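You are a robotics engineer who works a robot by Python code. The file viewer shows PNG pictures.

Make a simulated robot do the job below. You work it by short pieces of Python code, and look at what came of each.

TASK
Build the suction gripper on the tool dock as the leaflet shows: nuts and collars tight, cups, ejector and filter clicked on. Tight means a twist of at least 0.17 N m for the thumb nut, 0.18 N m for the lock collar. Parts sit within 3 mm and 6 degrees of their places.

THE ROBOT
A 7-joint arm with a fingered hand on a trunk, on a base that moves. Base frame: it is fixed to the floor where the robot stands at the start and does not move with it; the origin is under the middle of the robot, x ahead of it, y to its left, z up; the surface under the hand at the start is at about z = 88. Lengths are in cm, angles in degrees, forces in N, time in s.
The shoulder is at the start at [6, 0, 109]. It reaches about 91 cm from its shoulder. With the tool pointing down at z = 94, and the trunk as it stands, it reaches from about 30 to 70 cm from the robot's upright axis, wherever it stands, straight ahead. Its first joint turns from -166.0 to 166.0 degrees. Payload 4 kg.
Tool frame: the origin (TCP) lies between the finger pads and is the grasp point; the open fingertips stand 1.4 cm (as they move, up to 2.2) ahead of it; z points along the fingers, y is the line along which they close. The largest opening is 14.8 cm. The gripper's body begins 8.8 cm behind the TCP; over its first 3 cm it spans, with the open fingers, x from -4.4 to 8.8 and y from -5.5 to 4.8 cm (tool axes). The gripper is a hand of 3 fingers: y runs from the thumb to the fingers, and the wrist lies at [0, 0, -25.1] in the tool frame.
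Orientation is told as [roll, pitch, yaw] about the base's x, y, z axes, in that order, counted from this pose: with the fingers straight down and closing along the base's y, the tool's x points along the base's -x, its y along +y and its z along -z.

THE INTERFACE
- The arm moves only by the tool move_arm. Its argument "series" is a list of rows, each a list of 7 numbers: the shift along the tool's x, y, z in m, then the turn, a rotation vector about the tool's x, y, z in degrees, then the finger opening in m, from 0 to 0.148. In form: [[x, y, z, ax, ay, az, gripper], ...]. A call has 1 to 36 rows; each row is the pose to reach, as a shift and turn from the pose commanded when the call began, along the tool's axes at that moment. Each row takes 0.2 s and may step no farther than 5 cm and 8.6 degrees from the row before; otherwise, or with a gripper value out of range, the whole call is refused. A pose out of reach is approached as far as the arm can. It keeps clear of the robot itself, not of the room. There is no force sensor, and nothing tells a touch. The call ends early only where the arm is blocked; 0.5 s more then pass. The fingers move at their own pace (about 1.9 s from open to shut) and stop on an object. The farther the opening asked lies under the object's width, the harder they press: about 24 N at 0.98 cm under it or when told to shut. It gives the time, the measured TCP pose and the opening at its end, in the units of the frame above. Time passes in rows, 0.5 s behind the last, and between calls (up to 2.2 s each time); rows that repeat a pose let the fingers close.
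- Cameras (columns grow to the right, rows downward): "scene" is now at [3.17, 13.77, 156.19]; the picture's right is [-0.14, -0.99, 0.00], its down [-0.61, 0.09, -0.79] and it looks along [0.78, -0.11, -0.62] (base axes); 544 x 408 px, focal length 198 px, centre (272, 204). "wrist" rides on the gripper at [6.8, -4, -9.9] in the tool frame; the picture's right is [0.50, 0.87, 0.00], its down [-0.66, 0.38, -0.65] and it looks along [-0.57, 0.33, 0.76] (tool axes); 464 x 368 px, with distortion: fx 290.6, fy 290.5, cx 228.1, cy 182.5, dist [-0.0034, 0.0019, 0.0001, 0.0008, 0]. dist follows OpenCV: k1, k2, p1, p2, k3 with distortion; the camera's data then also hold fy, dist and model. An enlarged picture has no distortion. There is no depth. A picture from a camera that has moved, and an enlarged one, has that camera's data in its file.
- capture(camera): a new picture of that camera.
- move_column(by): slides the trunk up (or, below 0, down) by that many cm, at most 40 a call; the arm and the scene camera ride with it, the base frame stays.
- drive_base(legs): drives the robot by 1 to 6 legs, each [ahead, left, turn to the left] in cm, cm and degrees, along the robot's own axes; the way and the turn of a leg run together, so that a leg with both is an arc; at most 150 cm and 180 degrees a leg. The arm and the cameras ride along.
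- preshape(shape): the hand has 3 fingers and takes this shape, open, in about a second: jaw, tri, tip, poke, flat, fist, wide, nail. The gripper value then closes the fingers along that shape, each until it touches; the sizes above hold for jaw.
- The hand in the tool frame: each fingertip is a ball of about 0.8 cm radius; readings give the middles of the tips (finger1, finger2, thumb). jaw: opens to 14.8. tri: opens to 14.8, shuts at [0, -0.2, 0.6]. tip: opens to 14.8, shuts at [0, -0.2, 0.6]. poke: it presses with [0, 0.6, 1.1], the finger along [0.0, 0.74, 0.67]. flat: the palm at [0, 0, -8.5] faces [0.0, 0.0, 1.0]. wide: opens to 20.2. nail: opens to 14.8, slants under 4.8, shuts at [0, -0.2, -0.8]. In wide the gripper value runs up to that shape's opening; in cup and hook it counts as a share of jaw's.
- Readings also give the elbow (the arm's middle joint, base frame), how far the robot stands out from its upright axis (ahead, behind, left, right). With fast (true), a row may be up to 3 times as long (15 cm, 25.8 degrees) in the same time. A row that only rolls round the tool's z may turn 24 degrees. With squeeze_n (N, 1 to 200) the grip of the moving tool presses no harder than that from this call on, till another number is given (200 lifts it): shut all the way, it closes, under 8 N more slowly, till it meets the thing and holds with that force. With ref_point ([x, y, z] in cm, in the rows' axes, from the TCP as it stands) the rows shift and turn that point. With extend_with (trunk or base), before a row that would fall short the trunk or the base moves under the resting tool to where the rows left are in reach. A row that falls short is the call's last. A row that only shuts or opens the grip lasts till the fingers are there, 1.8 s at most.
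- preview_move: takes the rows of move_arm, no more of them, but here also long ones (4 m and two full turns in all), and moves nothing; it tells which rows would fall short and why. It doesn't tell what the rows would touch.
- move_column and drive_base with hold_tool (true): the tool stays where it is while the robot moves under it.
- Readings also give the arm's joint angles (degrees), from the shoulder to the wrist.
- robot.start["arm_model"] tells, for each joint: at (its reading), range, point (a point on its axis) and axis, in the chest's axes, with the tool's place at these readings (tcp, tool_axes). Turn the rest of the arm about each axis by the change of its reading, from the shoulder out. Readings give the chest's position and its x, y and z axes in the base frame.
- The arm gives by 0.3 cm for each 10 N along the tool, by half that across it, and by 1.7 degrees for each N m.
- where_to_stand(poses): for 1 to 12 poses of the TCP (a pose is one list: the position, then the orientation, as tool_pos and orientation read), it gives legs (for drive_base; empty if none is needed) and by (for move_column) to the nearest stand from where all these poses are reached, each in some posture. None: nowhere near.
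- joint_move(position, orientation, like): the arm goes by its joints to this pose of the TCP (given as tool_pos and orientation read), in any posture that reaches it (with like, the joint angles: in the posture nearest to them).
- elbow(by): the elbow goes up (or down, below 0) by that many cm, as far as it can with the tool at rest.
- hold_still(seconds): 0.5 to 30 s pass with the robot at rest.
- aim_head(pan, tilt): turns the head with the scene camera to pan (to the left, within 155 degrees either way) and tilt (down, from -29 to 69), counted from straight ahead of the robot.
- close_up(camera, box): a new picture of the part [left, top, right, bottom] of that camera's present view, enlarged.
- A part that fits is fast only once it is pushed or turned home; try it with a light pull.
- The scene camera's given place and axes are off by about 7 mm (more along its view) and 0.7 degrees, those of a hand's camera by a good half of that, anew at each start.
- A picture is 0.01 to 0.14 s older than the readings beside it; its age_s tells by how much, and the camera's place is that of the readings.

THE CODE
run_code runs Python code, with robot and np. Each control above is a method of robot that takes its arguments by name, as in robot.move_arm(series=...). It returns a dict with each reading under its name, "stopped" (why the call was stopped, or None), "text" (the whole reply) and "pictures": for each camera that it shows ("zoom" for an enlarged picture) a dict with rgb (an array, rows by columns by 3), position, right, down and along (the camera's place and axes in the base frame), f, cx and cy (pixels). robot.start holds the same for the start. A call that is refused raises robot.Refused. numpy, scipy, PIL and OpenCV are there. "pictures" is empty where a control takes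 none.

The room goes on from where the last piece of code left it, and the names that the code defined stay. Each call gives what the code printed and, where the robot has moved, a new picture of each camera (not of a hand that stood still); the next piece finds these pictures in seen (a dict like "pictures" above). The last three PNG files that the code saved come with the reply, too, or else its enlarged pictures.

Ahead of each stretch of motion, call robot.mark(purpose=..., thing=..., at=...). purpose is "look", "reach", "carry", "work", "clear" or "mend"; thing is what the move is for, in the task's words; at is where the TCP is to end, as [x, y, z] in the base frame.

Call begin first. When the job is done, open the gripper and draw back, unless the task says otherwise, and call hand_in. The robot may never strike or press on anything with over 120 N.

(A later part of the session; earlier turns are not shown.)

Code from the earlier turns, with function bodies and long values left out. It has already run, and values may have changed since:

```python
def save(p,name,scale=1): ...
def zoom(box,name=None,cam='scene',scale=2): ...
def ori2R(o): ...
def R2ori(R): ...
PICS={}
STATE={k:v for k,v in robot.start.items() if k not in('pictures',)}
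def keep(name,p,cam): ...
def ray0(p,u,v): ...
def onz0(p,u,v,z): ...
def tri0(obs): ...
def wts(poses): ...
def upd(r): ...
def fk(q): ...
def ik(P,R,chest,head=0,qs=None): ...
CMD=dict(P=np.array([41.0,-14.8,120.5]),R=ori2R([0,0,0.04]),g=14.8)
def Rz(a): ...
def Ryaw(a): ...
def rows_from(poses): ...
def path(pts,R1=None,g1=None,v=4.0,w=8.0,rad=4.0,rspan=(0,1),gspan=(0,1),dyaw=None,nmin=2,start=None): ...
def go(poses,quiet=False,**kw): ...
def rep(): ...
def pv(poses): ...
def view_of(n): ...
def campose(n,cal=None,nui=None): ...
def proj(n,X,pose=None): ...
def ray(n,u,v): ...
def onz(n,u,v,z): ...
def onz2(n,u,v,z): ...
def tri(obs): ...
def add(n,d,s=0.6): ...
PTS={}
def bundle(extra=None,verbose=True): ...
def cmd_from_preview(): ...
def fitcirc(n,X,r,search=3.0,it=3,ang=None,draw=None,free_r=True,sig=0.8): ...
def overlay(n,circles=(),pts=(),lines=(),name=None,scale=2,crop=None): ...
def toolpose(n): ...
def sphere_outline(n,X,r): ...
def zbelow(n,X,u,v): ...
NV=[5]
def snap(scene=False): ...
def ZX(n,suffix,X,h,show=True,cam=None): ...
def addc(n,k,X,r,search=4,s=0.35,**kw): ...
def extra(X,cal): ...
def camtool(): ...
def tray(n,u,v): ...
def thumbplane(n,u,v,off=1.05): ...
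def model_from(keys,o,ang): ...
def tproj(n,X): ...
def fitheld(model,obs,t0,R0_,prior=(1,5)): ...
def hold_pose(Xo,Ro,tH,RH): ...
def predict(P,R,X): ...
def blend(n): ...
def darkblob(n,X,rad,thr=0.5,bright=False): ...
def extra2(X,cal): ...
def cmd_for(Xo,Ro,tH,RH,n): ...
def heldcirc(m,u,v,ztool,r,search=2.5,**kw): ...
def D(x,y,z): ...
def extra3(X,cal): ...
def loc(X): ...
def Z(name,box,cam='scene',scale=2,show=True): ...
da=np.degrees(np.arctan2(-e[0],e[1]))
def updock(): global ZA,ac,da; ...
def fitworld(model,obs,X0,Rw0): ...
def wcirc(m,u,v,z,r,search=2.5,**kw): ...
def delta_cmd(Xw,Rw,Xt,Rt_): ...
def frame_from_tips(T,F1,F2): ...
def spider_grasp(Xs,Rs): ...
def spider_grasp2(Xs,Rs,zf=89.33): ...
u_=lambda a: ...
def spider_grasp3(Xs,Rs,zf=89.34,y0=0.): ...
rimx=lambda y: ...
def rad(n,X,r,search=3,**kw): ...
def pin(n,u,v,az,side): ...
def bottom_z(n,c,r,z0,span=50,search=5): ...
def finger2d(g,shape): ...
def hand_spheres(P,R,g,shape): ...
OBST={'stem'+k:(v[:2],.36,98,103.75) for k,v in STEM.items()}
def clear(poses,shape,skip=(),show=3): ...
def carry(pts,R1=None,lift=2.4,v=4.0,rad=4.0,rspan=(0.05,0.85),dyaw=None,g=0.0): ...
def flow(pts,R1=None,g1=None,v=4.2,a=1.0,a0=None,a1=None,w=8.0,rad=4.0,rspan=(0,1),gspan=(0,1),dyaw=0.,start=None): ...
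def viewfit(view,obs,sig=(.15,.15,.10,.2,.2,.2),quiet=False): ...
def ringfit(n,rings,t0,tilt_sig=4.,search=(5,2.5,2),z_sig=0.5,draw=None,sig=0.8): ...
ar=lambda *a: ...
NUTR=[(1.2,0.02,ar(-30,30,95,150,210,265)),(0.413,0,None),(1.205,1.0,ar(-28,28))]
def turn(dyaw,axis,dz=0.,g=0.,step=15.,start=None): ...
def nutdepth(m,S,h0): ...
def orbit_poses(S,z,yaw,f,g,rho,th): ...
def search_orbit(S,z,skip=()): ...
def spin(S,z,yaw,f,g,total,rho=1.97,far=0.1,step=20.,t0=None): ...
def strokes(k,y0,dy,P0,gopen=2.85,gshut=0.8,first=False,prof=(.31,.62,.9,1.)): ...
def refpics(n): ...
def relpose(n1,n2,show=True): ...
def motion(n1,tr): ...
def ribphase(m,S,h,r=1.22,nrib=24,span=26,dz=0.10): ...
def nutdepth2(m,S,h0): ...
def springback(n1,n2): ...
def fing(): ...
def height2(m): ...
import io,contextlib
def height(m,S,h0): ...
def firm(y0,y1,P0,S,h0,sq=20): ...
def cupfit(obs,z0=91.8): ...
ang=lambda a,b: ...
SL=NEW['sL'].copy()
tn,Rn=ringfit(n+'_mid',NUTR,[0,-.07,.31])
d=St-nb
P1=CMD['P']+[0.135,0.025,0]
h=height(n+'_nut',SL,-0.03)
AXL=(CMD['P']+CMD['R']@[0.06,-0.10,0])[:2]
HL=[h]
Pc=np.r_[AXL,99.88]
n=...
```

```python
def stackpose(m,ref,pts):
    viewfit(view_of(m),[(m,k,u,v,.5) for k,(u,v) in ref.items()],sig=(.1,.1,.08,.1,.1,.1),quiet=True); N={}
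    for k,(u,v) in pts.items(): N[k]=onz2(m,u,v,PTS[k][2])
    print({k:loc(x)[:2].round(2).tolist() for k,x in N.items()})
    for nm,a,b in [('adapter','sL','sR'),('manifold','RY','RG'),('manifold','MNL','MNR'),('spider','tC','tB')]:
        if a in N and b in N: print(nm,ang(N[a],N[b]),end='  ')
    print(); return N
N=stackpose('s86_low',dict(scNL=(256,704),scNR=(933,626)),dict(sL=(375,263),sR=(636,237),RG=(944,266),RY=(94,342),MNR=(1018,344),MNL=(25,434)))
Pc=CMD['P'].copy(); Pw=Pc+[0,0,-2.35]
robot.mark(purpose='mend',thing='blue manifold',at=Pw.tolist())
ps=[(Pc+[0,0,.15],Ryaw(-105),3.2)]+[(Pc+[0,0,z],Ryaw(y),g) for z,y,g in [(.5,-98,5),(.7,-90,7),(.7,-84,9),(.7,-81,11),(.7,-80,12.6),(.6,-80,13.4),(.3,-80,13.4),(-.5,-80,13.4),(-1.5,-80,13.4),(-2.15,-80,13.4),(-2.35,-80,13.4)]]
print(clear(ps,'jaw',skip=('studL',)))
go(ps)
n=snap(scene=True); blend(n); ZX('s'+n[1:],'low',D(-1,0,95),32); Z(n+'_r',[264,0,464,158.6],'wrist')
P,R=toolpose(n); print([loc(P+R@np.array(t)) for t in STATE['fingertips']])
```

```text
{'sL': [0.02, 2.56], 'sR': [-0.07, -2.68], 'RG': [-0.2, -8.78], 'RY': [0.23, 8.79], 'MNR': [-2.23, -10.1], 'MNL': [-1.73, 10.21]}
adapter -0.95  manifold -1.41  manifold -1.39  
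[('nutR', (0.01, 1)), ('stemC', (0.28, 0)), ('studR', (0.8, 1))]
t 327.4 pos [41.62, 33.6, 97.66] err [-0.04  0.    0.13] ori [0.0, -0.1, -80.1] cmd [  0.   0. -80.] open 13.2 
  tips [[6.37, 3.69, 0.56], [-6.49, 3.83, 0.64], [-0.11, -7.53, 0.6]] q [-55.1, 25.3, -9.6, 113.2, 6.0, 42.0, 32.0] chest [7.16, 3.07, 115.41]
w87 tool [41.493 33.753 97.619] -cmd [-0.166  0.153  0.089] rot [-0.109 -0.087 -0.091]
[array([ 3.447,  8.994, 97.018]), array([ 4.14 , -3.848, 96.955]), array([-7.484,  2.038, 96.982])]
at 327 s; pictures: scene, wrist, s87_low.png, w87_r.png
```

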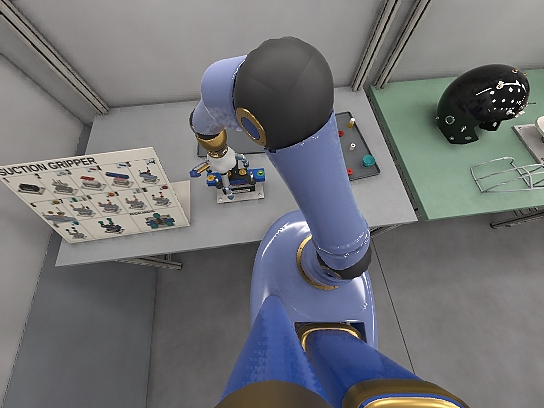

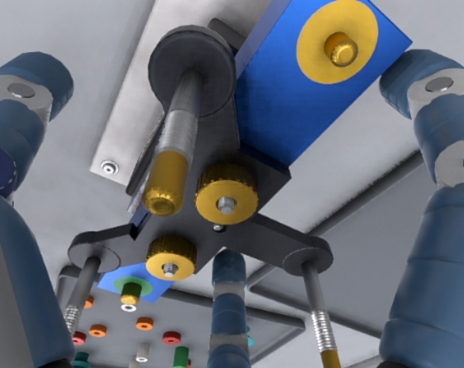

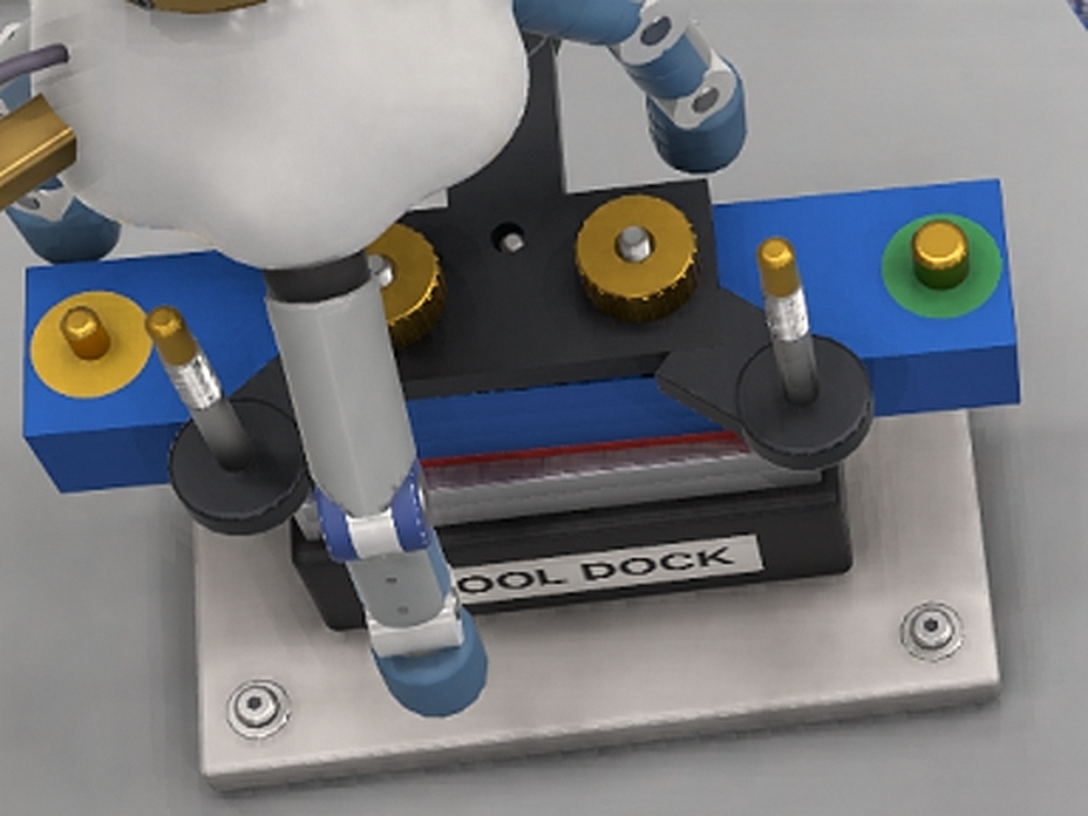

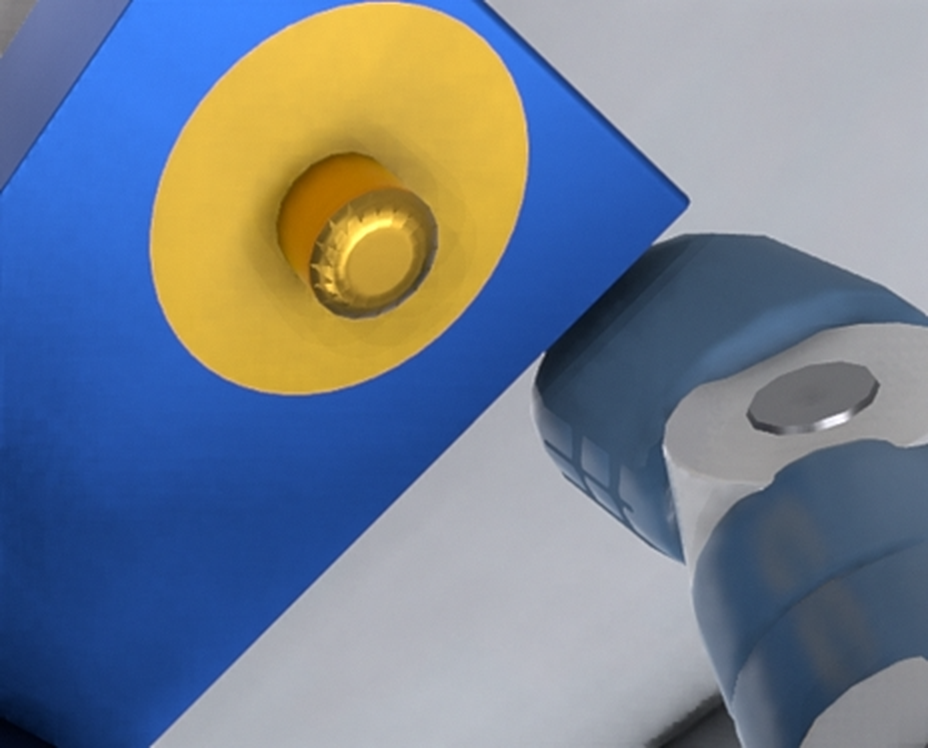

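```python
P0=CMD['P'].copy()
go([(P0,Ryaw(y),13.4) for y in (-78,-76,-74.5)])
n=snap(scene=True); blend(n); ZX('s'+n[1:],'low',D(-1,0,95),32)
P,R=toolpose(n); print([loc(P+R@np.array(t)) for t in STATE['fingertips']])
def ringpos(m):
    out={}
    for k,r in (('RG',1.22),('RY',1.22)):
        c,rr,rms,sh=fitcirc(m,N[k],r,5,ang=np.arange(100,270,5.)if False else None); out[k]=c
    print({k:loc(c)[:2].round(2).tolist() for k,c in out.items()},'manifold',ang(out['RY'],out['RG'])); return out
for m in ('s86_low','s87_low','s'+n[1:]+'_low'): ringpos(m)
```

```text
t 328.3 pos [41.66, 33.65, 97.58] err [0.   0.05 0.05] ori [0.1, -0.1, -74.6] cmd [  0.    0.  -74.5] open 13.23 
  tips [[6.4, 3.82, 0.61], [-6.49, 3.83, 0.64], [-0.11, -7.53, 0.6]] q [-53.9, 25.2, -8.3, 113.2, 5.1, 41.9, 27.2] chest [7.16, 3.07, 115.41]
w88 tool [41.644 33.652 97.625] -cmd [-0.016  0.052  0.095] rot [-0.108 -0.25  -0.04 ]
[array([ 2.975,  9.321, 96.953]), array([ 4.775, -3.443, 96.943]), array([-7.361,  1.298, 96.953])]
{'RG': [-0.21, -8.77], 'RY': [0.22, 8.8]} manifold -1.41
{'RG': [-0.2, -8.77], 'RY': [0.18, 8.8]} manifold -1.25
{'RG': [-0.22, -8.79], 'RY': [0.14, 8.8]} manifold -1.18
at 328 s; pictures: scene, wrist, s88_low.png
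```

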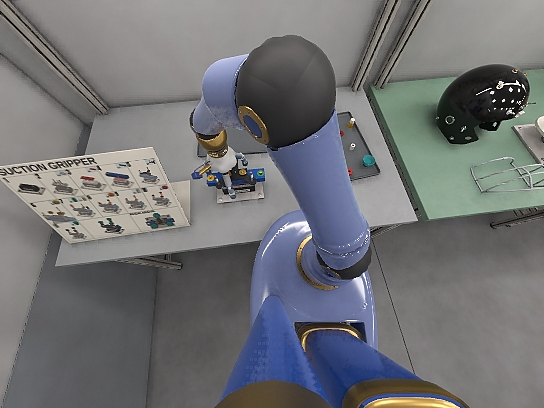

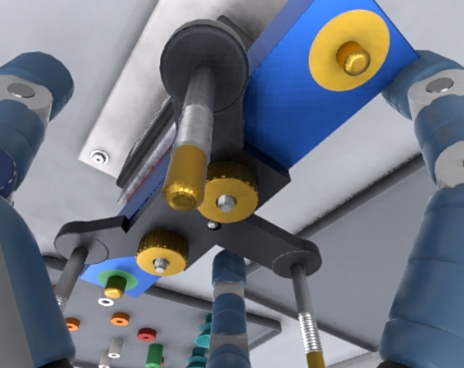

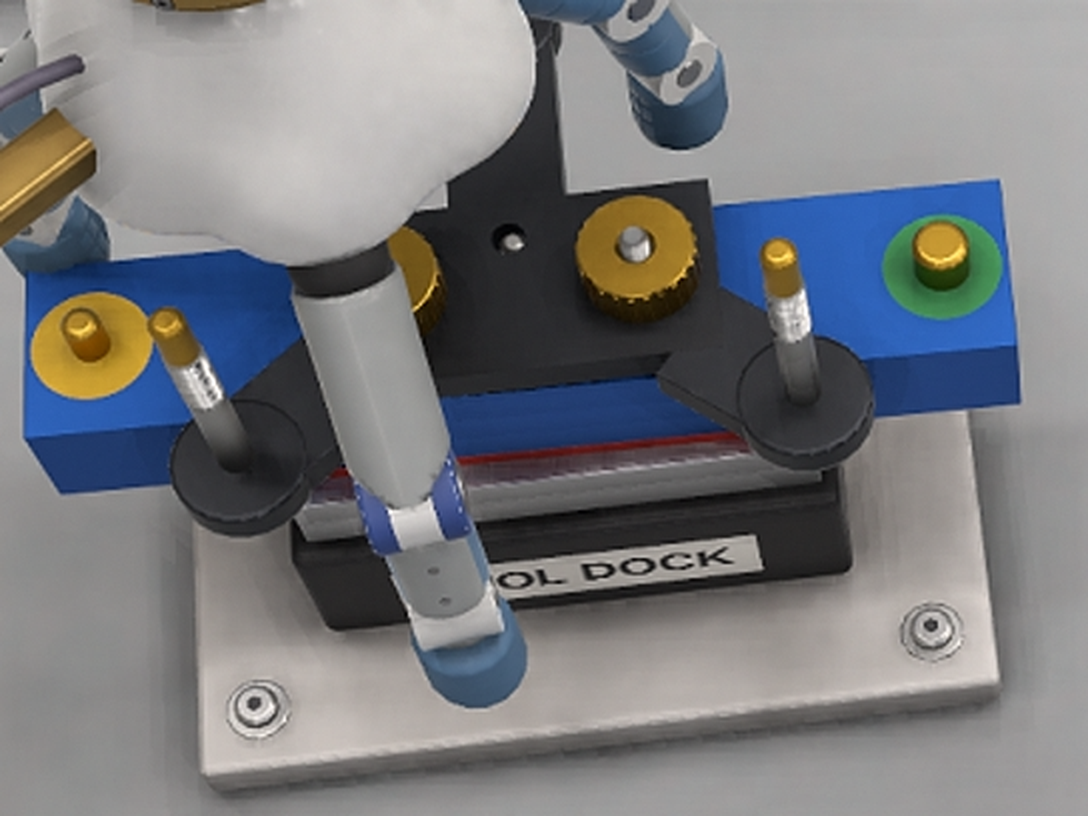

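```python
go([(P0+Rz(da)@[0,-.1*k,0],Ryaw(y),13.4) for k,y in ((1,-72.5),(2,-71))])
n=snap(scene=True); blend(n); ZX('s'+n[1:],'low',D(-1,0,95),32)
P,R=toolpose(n); print([loc(P+R@np.array(t)) for t in STATE['fingertips']])
o=ringpos('s'+n[1:]+'_low')
```

```text
t 329.1 pos [41.73, 33.57, 97.51] err [ 0.04  0.17 -0.02] ori [0.1, -0.3, -71.1] cmd [  0.   0. -71.] open 13.24 
  tips [[6.54, 3.86, 0.45], [-6.49, 3.83, 0.64], [-0.11, -7.53, 0.6]] q [-53.2, 25.1, -7.5, 113.3, 4.5, 42.0, 24.2] chest [7.17, 3.08, 115.4]
w89 tool [41.653 33.635 97.69 ] -cmd [-0.032  0.233  0.16 ] rot [-0.171 -0.139 -0.135]
[array([ 2.582,  9.502, 97.1  ]), array([ 5.139, -3.275, 96.948]), array([-7.261,  0.723, 96.958])]
{'RG': [-0.14, -8.82], 'RY': [0.02, 8.77]} manifold -0.53
at 329 s; pictures: scene, wrist, s89_low.png
```

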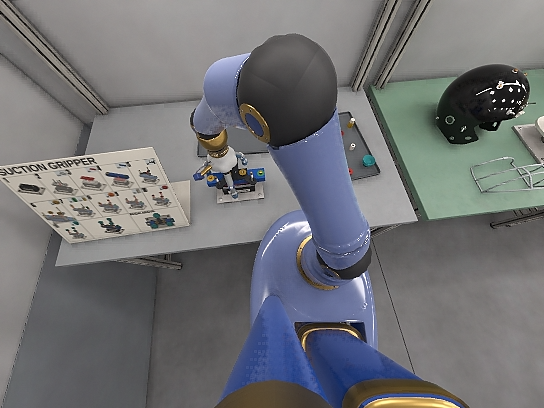

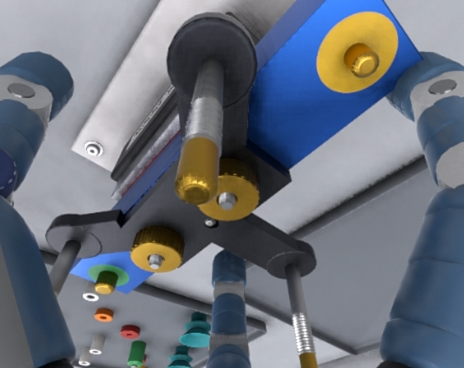

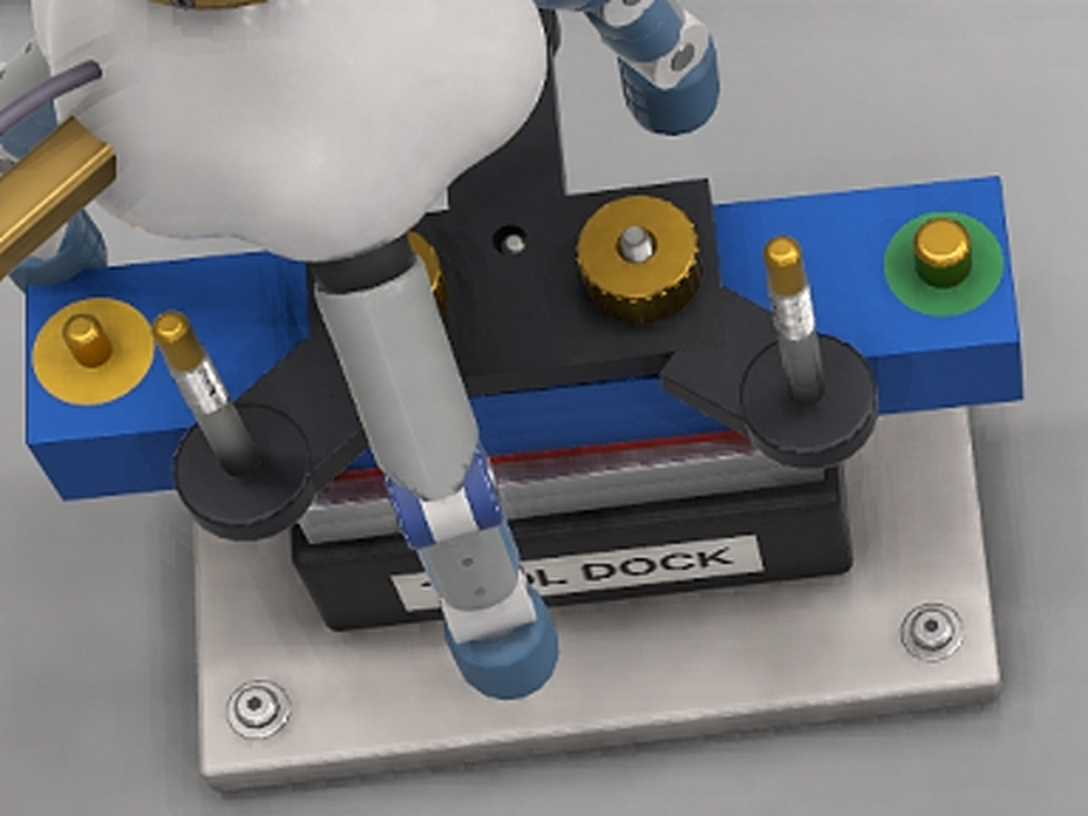

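```python
Pc=np.r_[AXL,99.88]; Pn=CMD['P'].copy()
robot.mark(purpose='work',thing='second thumb nut',at=Pc.tolist())
ps=[(np.r_[AXL,97.7],Ryaw(-77),13.4),(np.r_[AXL,98.8],Ryaw(-78),13.4),(np.r_[AXL,100.2],Ryaw(-78),13.4),(np.r_[AXL,100.7],Ryaw(-78),11.5),(np.r_[AXL,100.7],Ryaw(-78),9.5),(np.r_[AXL,100.7],Ryaw(-77),7.5),(np.r_[AXL,100.7],Ryaw(-75),5.5),(np.r_[AXL,100.6],Ryaw(-72),3.8),(np.r_[AXL,100.5],Ryaw(-68),2.9),(np.r_[AXL,100.3],Ryaw(-61),2.9),(np.r_[AXL,100.1],Ryaw(-53),2.9),(Pc,Ryaw(-45),2.9),(Pc,Ryaw(-31),2.9),(Pc,Ryaw(-31),2.9)]
print(clear(ps,'jaw',skip=('studL',)))
go(ps,squeeze_n=20)
n=snap(); blend(n); ZX(n,'nut',SL,40); HL.append(height(n+'_nut',SL,.33))
```

```text
[('stemC', (0.3, 12)), ('stemA', (0.33, 11)), ('nutR', (1.05, 5))]
t 333.1 pos [41.56, 33.66, 99.98] err [-0.1   0.06  0.1 ] ori [0.1, -0.1, -30.9] cmd [  0.   0. -31.] open 2.9 
  tips [[2.0, 1.07, 0.62], [-2.0, 1.15, 0.6], [0.07, -2.22, 0.59]] q [-45.8, 22.3, 1.4, 112.3, -0.7, 45.3, -11.5] chest [7.15, 3.08, 115.41]
w90 tool [41.416 33.672 99.992] -cmd [-0.244  0.072  0.112] rot [ 0.192 -0.16   0.186]
w90_nut stud above nut [0.346 0.367] knurl (0.0, 0.0) stud in tool [ 0.34 -0.26  0.07]
at 333 s; pictures: scene, wrist, w90_nut.png
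```

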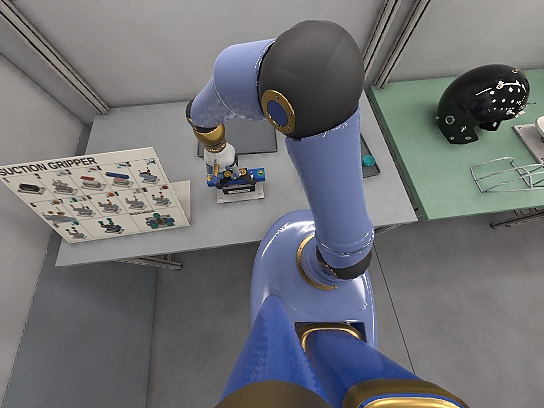

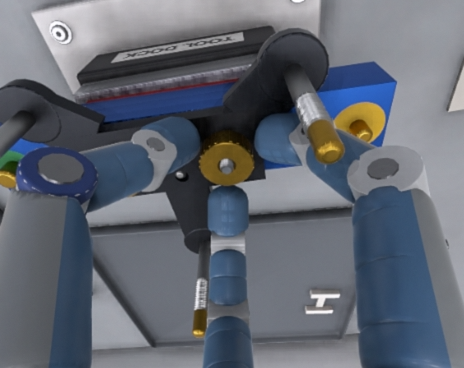

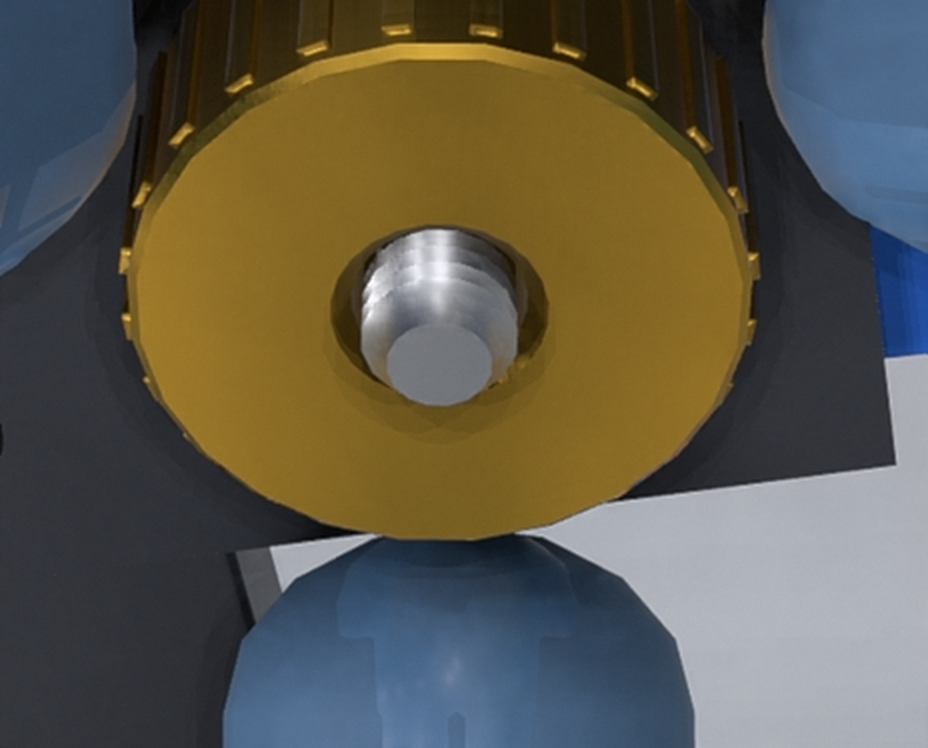

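```python
HL.pop()
def firm(y0,y1,P0,S,h0,sq=20,step=15):
    yc=R2ori(CMD['R'])[2]; k=int(np.ceil((y0-yc)/20-1e-6)); m=int(np.ceil((y0-y1)/step))
    back=[(P0,Ryaw(yc+(y0-yc)*j/k),2.9) for j in range(1,k+1)]+[(P0,Ryaw(y0),2.9)] if k else []
    go(back+[(P0,Ryaw(y0),0.)]+[(P0,Ryaw(y0+(y1-y0)*j/m),0.) for j in range(1,m+1)],squeeze_n=sq,quiet=True)
    f=fing(); print(STATE['time'],STATE['orientation'],f,[t[2] for t in STATE['fingertips']])
    go([(P0,Ryaw(y1),2.9)],quiet=True)
    n2=snap(); blend(n2); ZX(n2,'nut',S,40); return height(n2+'_nut',S,h0),f
for i in range(5):
    h,f=firm(-31,-104,Pc,SL,HL[-1]+.02); HL.append(h)
    if HL[-1]-HL[-2]<0.008: break
print(np.round(HL,3))
```

```text
335.3 [0.1, 0.0, -104.1] ('r', array([1.44, 1.31, 1.28]), 'az', array([-5.8, -1.9,  1.8])) [0.57, 0.52, 0.53]
w91 tool [41.587 33.67  99.961] -cmd [-0.073  0.07   0.081] rot [ 0.038 -0.156  0.163]
w91_nut stud above nut [0.343 0.336] knurl (14.86, 39.9) stud in tool [ 0.03 -0.01  0.05]
340.0 [0.0, -0.1, -104.1] ('r', array([1.49, 1.45, 1.61]), 'az', array([-3.8, -0.3,  2.5])) [0.5, 0.44, 0.41]
w92 tool [ 41.566  33.754 100.01 ] -cmd [-0.093  0.154  0.13 ] rot [-0.088  0.05   0.052]
w92_nut stud above nut [0.368 0.357] knurl (3.12, 43.0) stud in tool [0.01 0.   0.08]
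344.7 [-0.1, -0.1, -104.4] ('r', array([1.45, 1.2 , 1.27]), 'az', array([-5.9,  2.8, -0.9])) [0.48, 0.6, 0.47]
w93 tool [41.671 33.704 99.95 ] -cmd [0.012 0.104 0.07 ] rot [ 0.128  0.089 -0.164]
w93_nut stud above nut [0.383 0.328] knurl (10.78, 44.3) stud in tool [ 0.03 -0.06  0.07]
[-0.028  0.055  0.115  0.174  0.228  0.281  0.327  0.34   0.363  0.356]
at 346 s; pictures: scene, wrist, w91_nut.png, w92_nut.png, w93_nut.png
```

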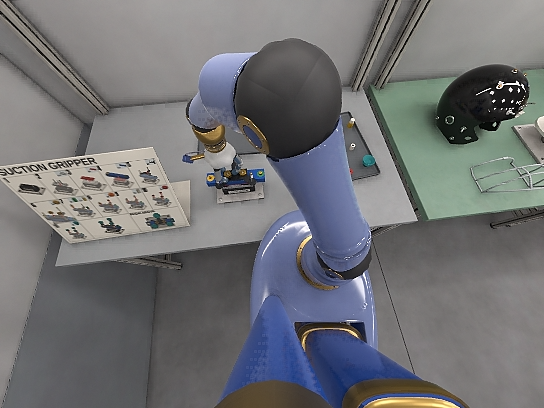

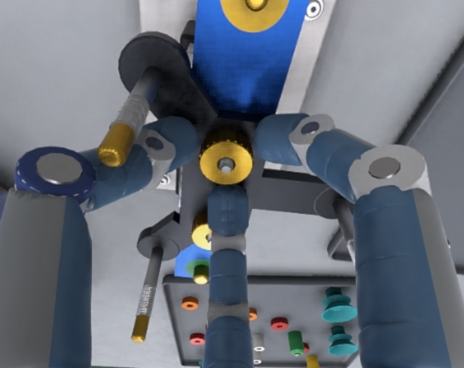

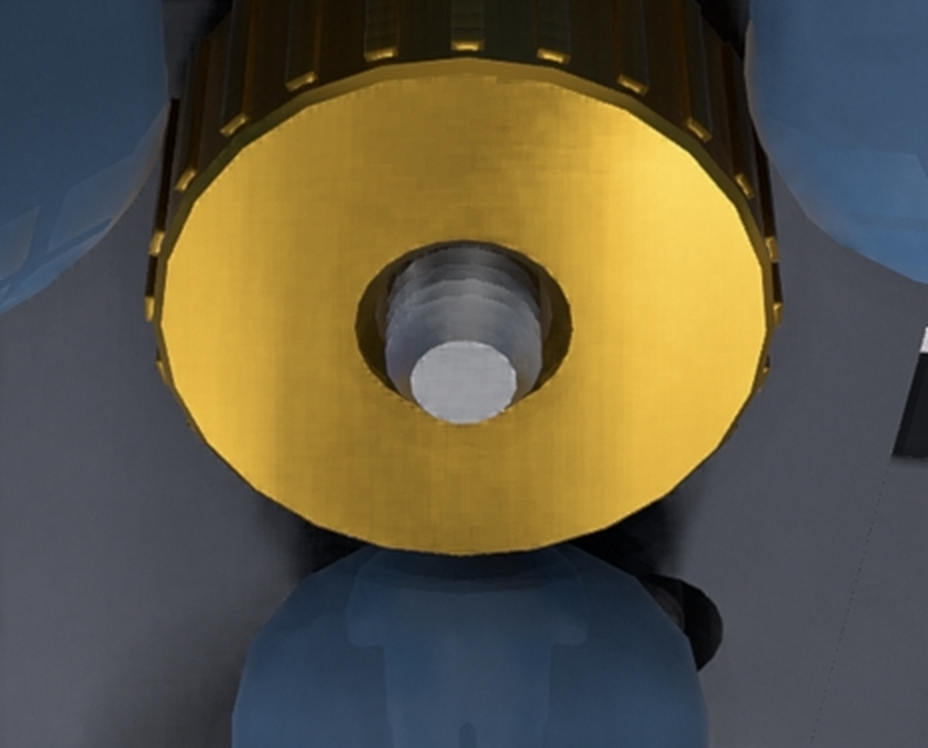

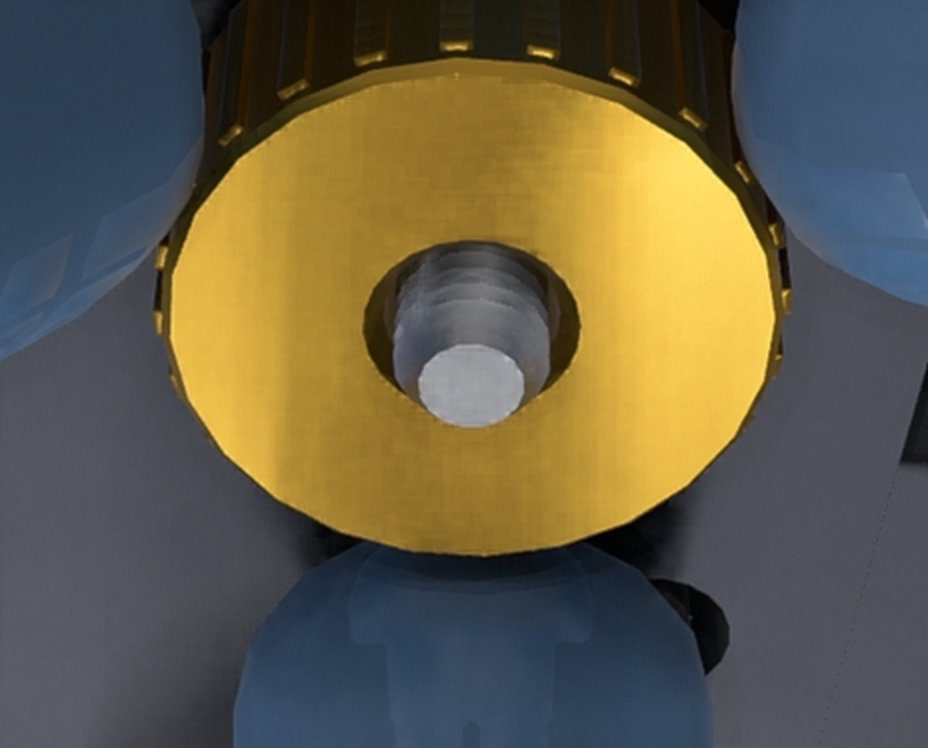

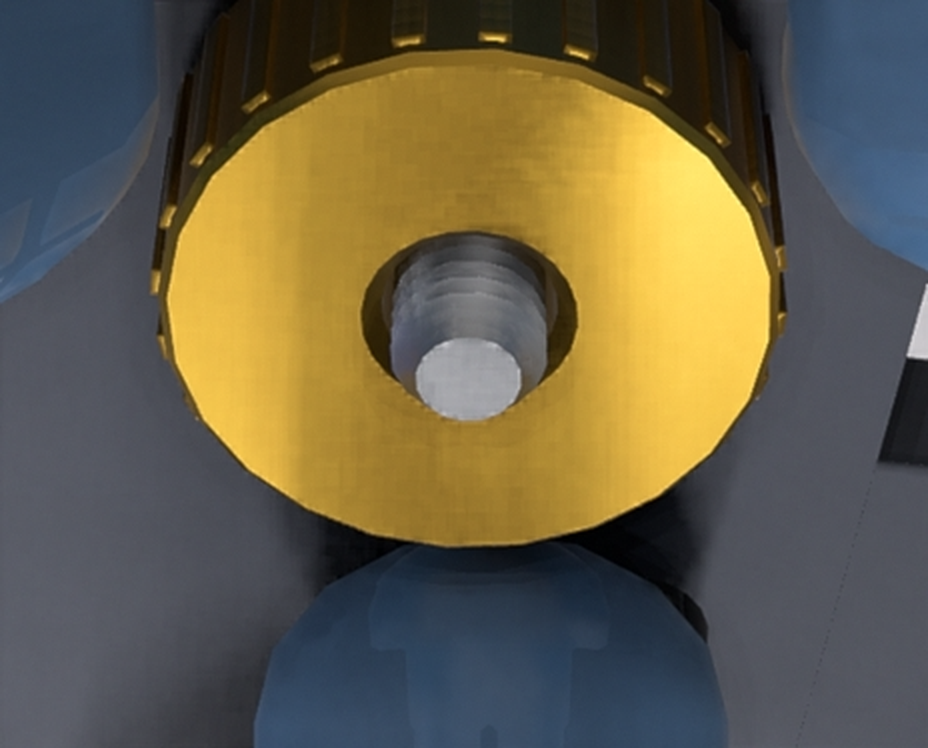

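```python
_h=height
def height(m,S,h0):
    b=io.StringIO()
    with contextlib.redirect_stdout(b): _h(m,S,h0)
    t=b.getvalue(); print(t,end=''); return float(t.split('[')[1].split()[0])
HL=[.383]
for i in range(3):
    h,f=firm(-31,-104,Pc,SL,HL[-1]+.01); HL.append(h)
    if np.mean(f[3][:2])<-20: break
print(np.round(HL,3))
```

```text
349.1 [0.0, -0.2, -104.0] ('r', array([1.6 , 1.6 , 1.33]), 'az', array([-13.3,  -3.3,  -2.6])) [0.54, 0.43, 0.49]
w94 tool [41.598 33.592 99.998] -cmd [-0.061 -0.008  0.118] rot [-0.119 -0.066  0.139]
w94_nut stud above nut [0.382 0.331] knurl (5.2, 47.1) stud in tool [ 0.1  -0.08  0.05]
353.9 [0.0, -0.1, -103.8] ('r', array([1.71, 1.32, 1.22]), 'az', array([-26. , -31.5,   0.5])) [0.46, 0.44, 0.44]
w95 tool [41.597 33.615 99.996] -cmd [-0.062  0.015  0.116] rot [-0.176 -0.066  0.211]
w95_nut stud above nut [0.381 0.377] knurl (9.32, 34.6) stud in tool [ 0.09 -0.08  0.04]
[0.383 0.382 0.381]
at 355 s; pictures: scene, wrist, w94_nut.png, w95_nut.png
```

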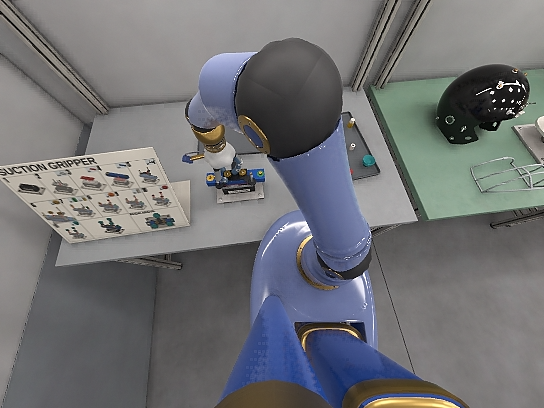

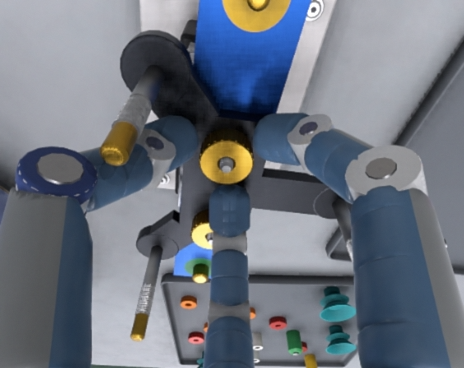

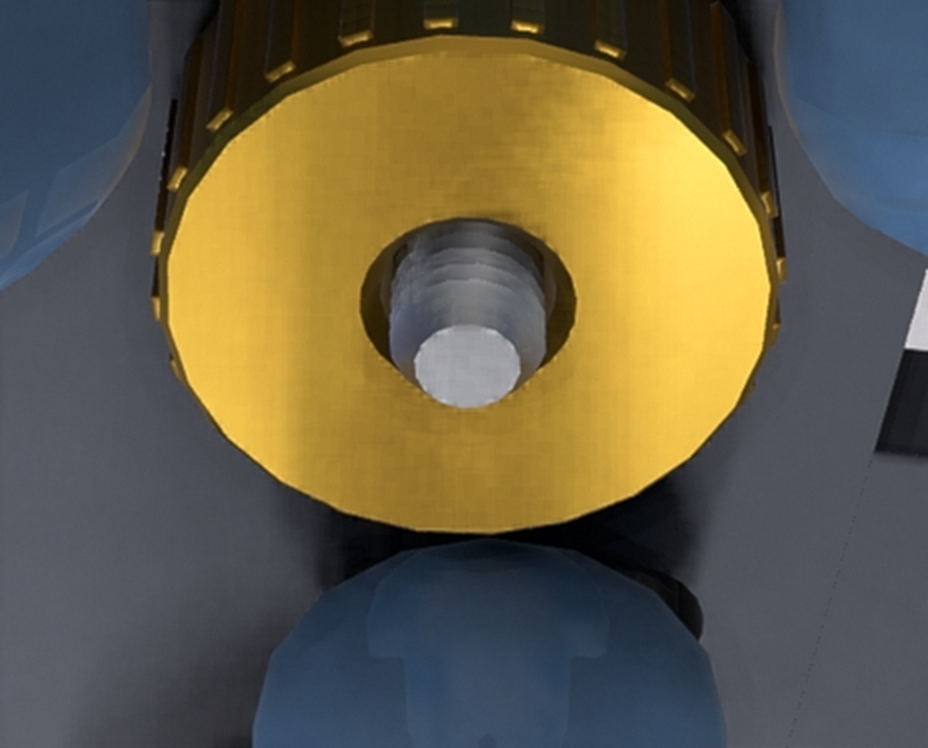

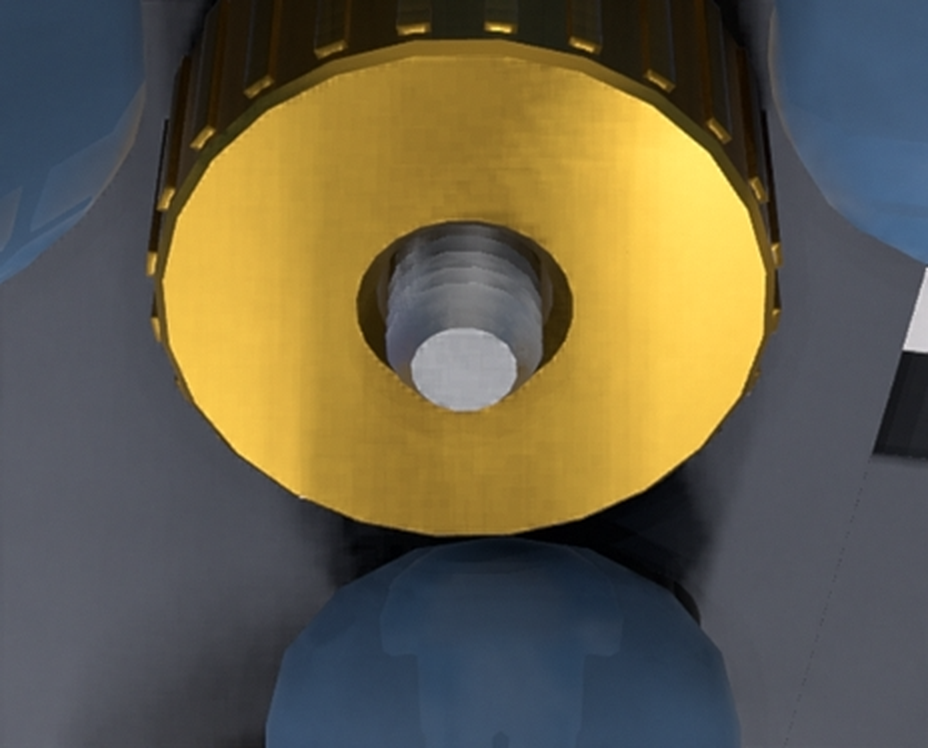

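```python
h,f=firm(-56,-104,Pc,SL,.385,sq=200,step=12)
print(STATE['opening'])
```

```text
358.2 [0.1, 0.0, -103.8] ('r', array([1.58, 1.38, 1.25]), 'az', array([-23.5, -32.9,   0.9])) [0.5, 0.23, 0.57]
w96 tool [41.577 33.596 99.919] -cmd [-0.083 -0.004  0.039] rot [-0.144  0.011  0.079]
w96_nut stud above nut [0.4   0.394] knurl (7.79, 41.6) stud in tool [ 0.08 -0.08  0.02]
2.95
at 360 s; pictures: scene, wrist, w96_nut.png
```

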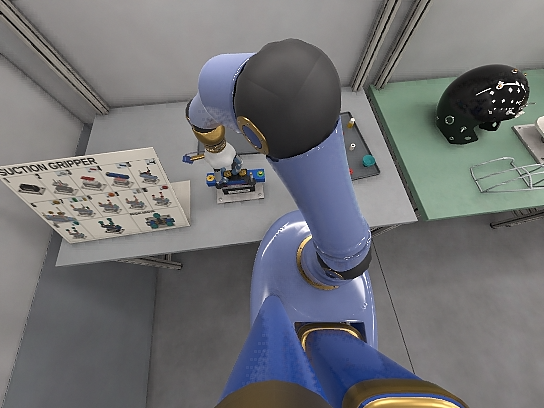

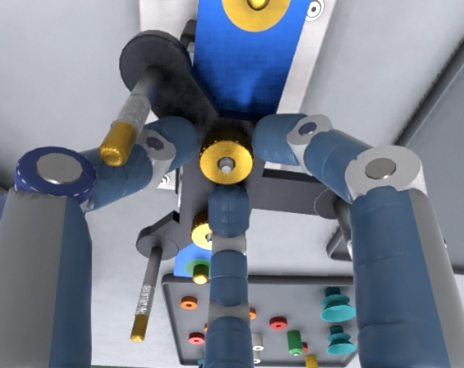

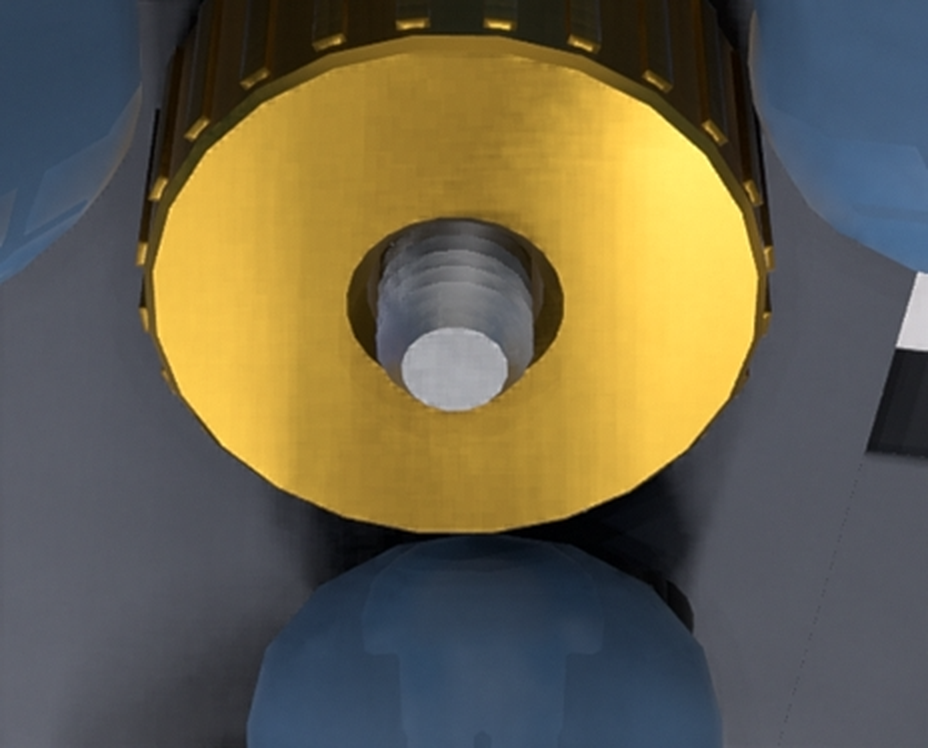

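```python
h,f=firm(-63,-104,Pc,SL,.40,sq=200,step=10.5)
keep('s%d'%NV[0],robot.capture(camera='scene')['pictures']['scene'],'scene'); ZX('s%d'%NV[0],'low',D(-1,0,95),32); o=ringpos('s%d_low'%NV[0])
```

```text
362.6 [-0.1, 0.0, -103.8] ('r', array([1.87, 1.31, 1.51]), 'az', array([-18.9, -22.4,   0. ])) [0.47, 0.36, 0.54]
w97 tool [41.589 33.555 99.952] -cmd [-0.07  -0.045  0.072] rot [ 0.128 -0.245  0.142]
w97_nut stud above nut [0.403 0.344] knurl (7.58, 41.6) stud in tool [ 0.11 -0.07  0.08]
{'RG': [-0.35, -8.71], 'RY': [0.18, 8.86]} manifold -1.73
at 365 s; pictures: scene, wrist, w97_nut.png, s97_low.png
```

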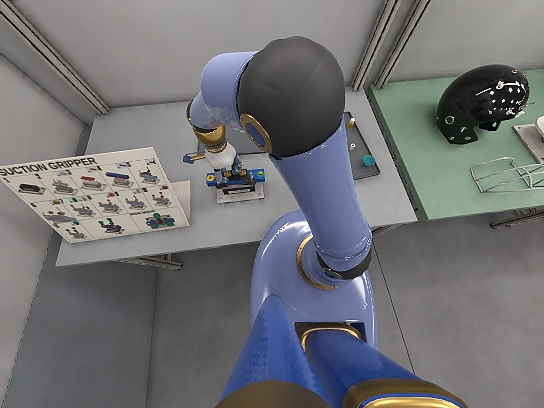

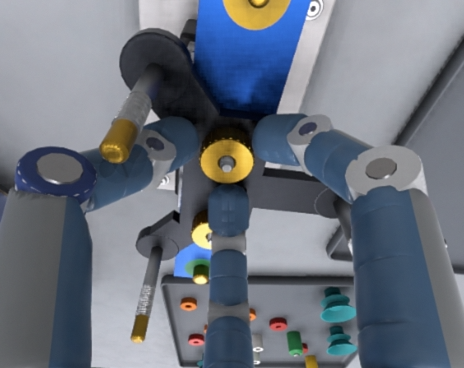

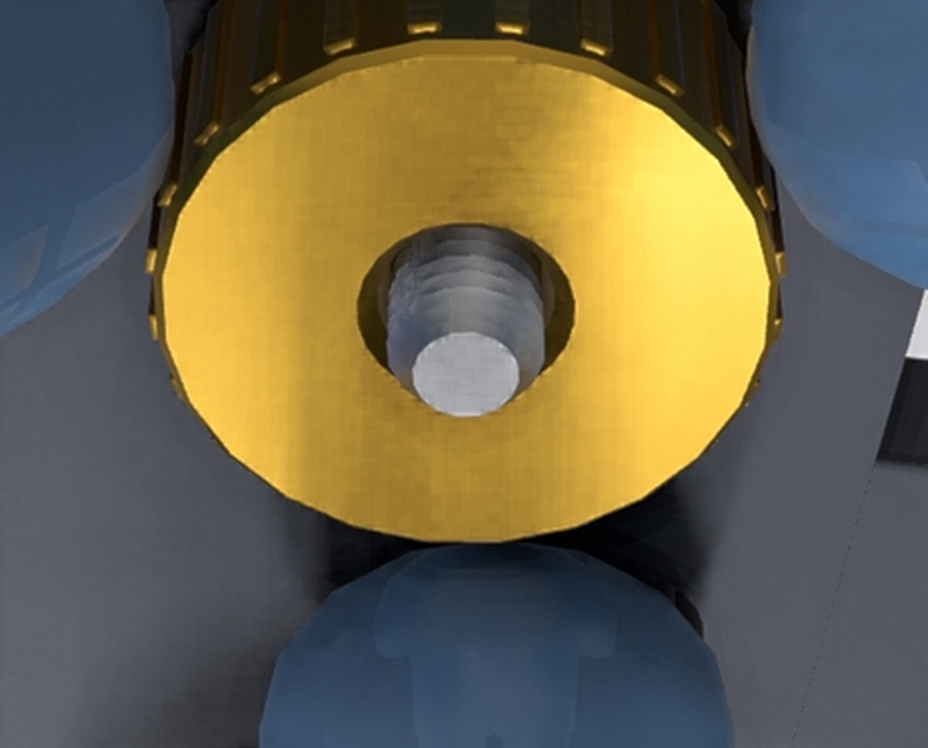

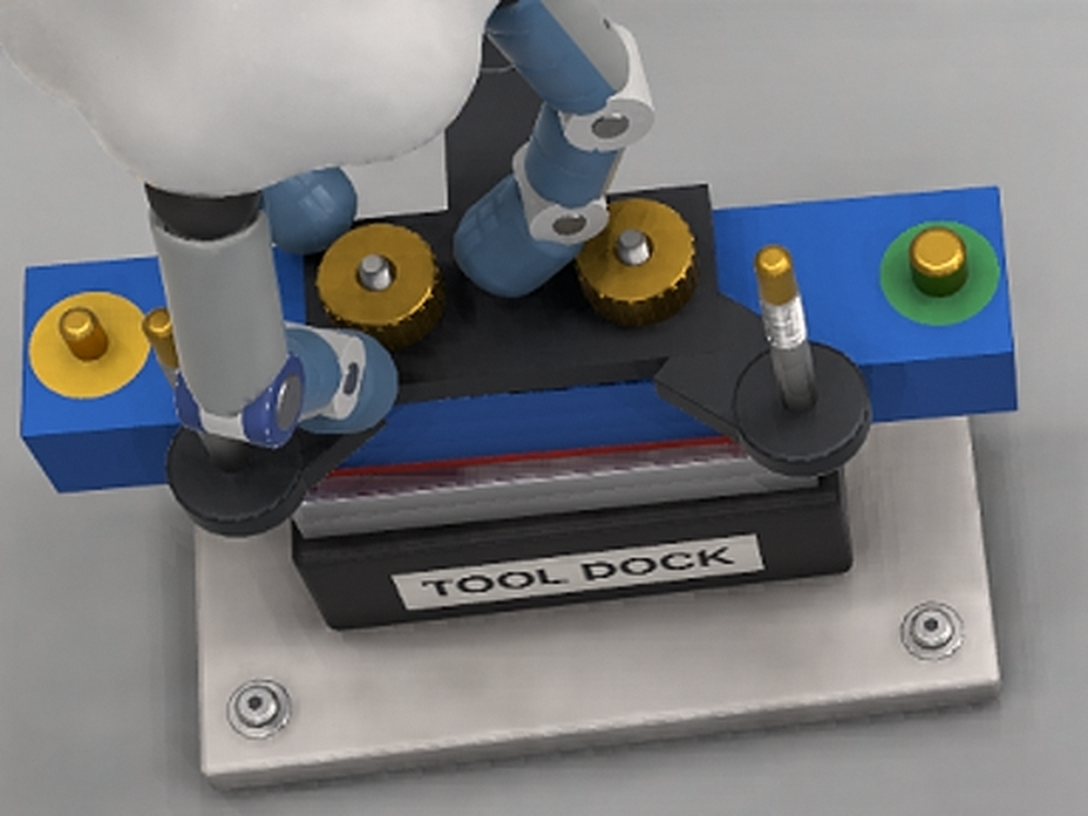

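```python
def levelfit(m,axis,z0,r0,search=4,ang=None):
    """height and radius of a circle about a known upright axis"""
    c,rr,rms,sh=fitcirc(m,np.r_[axis[:2],z0],r0,search,ang=ang); C,d=ray(m,*proj(m,c)); s=np.linalg.lstsq(np.stack([d,-np.array([0,0,1.])],1),np.r_[axis[:2],0]-C,rcond=None)[0]
    k=(C[2]-s[1])/(C[2]-z0); print(m,'z %.2f r %.3f used %.2f side miss %.2f'%(s[1],rr*k,sh,np.linalg.norm(C+d*s[0]-np.r_[axis[:2],s[1]]))); return s[1],rr*k
G=PTS['green']; Fi=PTS['filt']
levelfit('w41_far',G,91.45,1.1,5); levelfit('w41_far',G,91.75,.75,3); levelfit('w41_far',G,91.98,.42,2)
levelfit('w41_far',Fi,92.45,.85,4); levelfit('w41_far',Fi,91.0,1.0,5,ang=np.arange(40,240,5.))
save(PICS['w41_far'],'a.png',2)
for z in (98.4,98.5,98.6,98.7): print(z,loc(onz2('s97_low',937,249,z)),loc(onz2('s97_low',77,322,z)),loc(onz2('w87_r',376,257,z)))
print(loc(o['RG']),loc(o['RY'])); c,rr=rad('w87_r',onz2('w87_r',335,195,97.655),1.2,12); print(loc(c))
```

```text
w41_far z 91.50 r 1.202 used 0.89 side miss 0.02
w41_far z 91.80 r 0.903 used 0.71 side miss 0.03
w41_far z 92.02 r 0.459 used 0.76 side miss 0.00
w41_far z 92.56 r 0.885 used 0.97 side miss 0.01
w41_far z 91.30 r 1.207 used 0.40 side miss 0.19
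98.4 [-0.222 -8.711 98.4  ] [ 0.297  8.906 98.4  ] [ 0.304  8.737 98.4  ]
98.5 [-0.282 -8.71  98.5  ] [ 0.236  8.878 98.5  ] [ 0.255  8.742 98.5  ]
98.6 [-0.342 -8.709 98.6  ] [ 0.175  8.85  98.6  ] [ 0.207  8.748 98.6  ]
98.7 [-0.403 -8.708 98.7  ] [ 0.114  8.821 98.7  ] [ 0.158  8.754 98.7  ]
[-0.351 -8.713 97.656] [ 0.18   8.857 97.655]
w87_r [40.87 39.96 97.66] -> [40.98 39.88 97.66] r 1.251 rms 0.15 used 1.00
[ 0.226  8.738 97.655]
at 365 s; pictures: a.png
```

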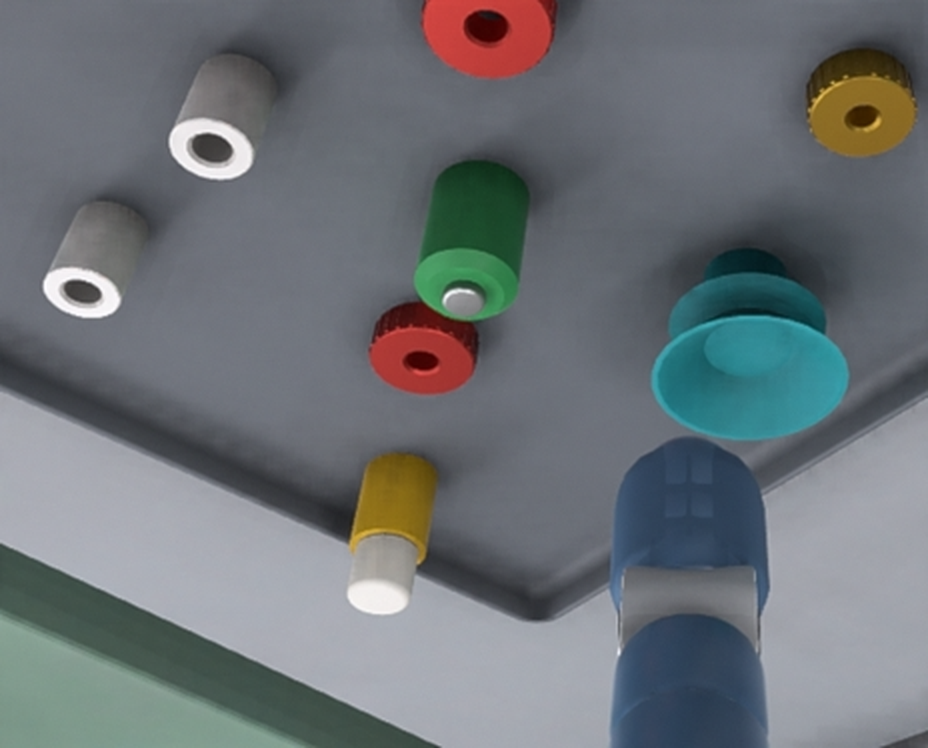

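```python
OBST.pop('nut2',None); OBST['nutL']=(SL[:2],1.22,98,99.5); OBST['green']=(G[:2],1.2,88.4,91.8); OBST['filt']=(Fi[:2],1.1,88.4,92.5)
P0=CMD['P'].copy(); Pg=np.array([G[0]+.1,G[1],91.12])
ps=flow([P0+[0,0,7.4],[48,22,107.0],[Pg[0]-1,Pg[1]+2,100.0],Pg+[0,0,5],Pg],R1=Ryaw(-90),g1=3.6,rad=[2.0,5,4,2],rspan=(.15,.7),gspan=(.2,.6),a1=.6)
print(len(ps),clear(ps,'jaw',skip=('green','nutL','studL')))
robot.mark(purpose='reach',thing='ejector',at=Pg.tolist())
go(ps)
n=snap(scene=False); blend(n); Z(n+'_mid',[130,90,330,248.6],'wrist')
P,R=toolpose(n); c2,r2=rad(n+'_mid',np.r_[G[:2],92.02],.455,8); print('in tool',(c2-P)@R,'world offset',c2-P)
```

```text
22 [('stemC', (0.35, 0)), ('nutR', (0.78, 0)), ('colC', (1.15, 21))]
t 369.9 pos [64.93, -7.0, 91.1] err [ 0.05  0.04 -0.02] ori [0.0, 0.1, -90.0] cmd [  0.   0. -90.] open 3.58 
  tips [[2.24, 1.31, 0.6], [-2.25, 1.32, 0.62], [-0.01, -2.51, 0.62]] q [-3.1, 48.2, -21.0, 87.5, 21.0, 48.2, -25.7] chest [7.16, 3.06, 115.4]
w98 tool [64.856 -6.913 91.219] -cmd [-0.024  0.126  0.099] rot [ 0.065 -0.096  0.081]
w98_mid [64.78 -7.04 92.02] -> [64.86 -7.07 92.02] r 0.444 rms 0.45 used 0.75
in tool [-0.072 -0.026 -0.88 ] world offset [-0.026 -0.073  0.88 ]
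at 370 s; pictures: scene, wrist, w98_mid.png
```

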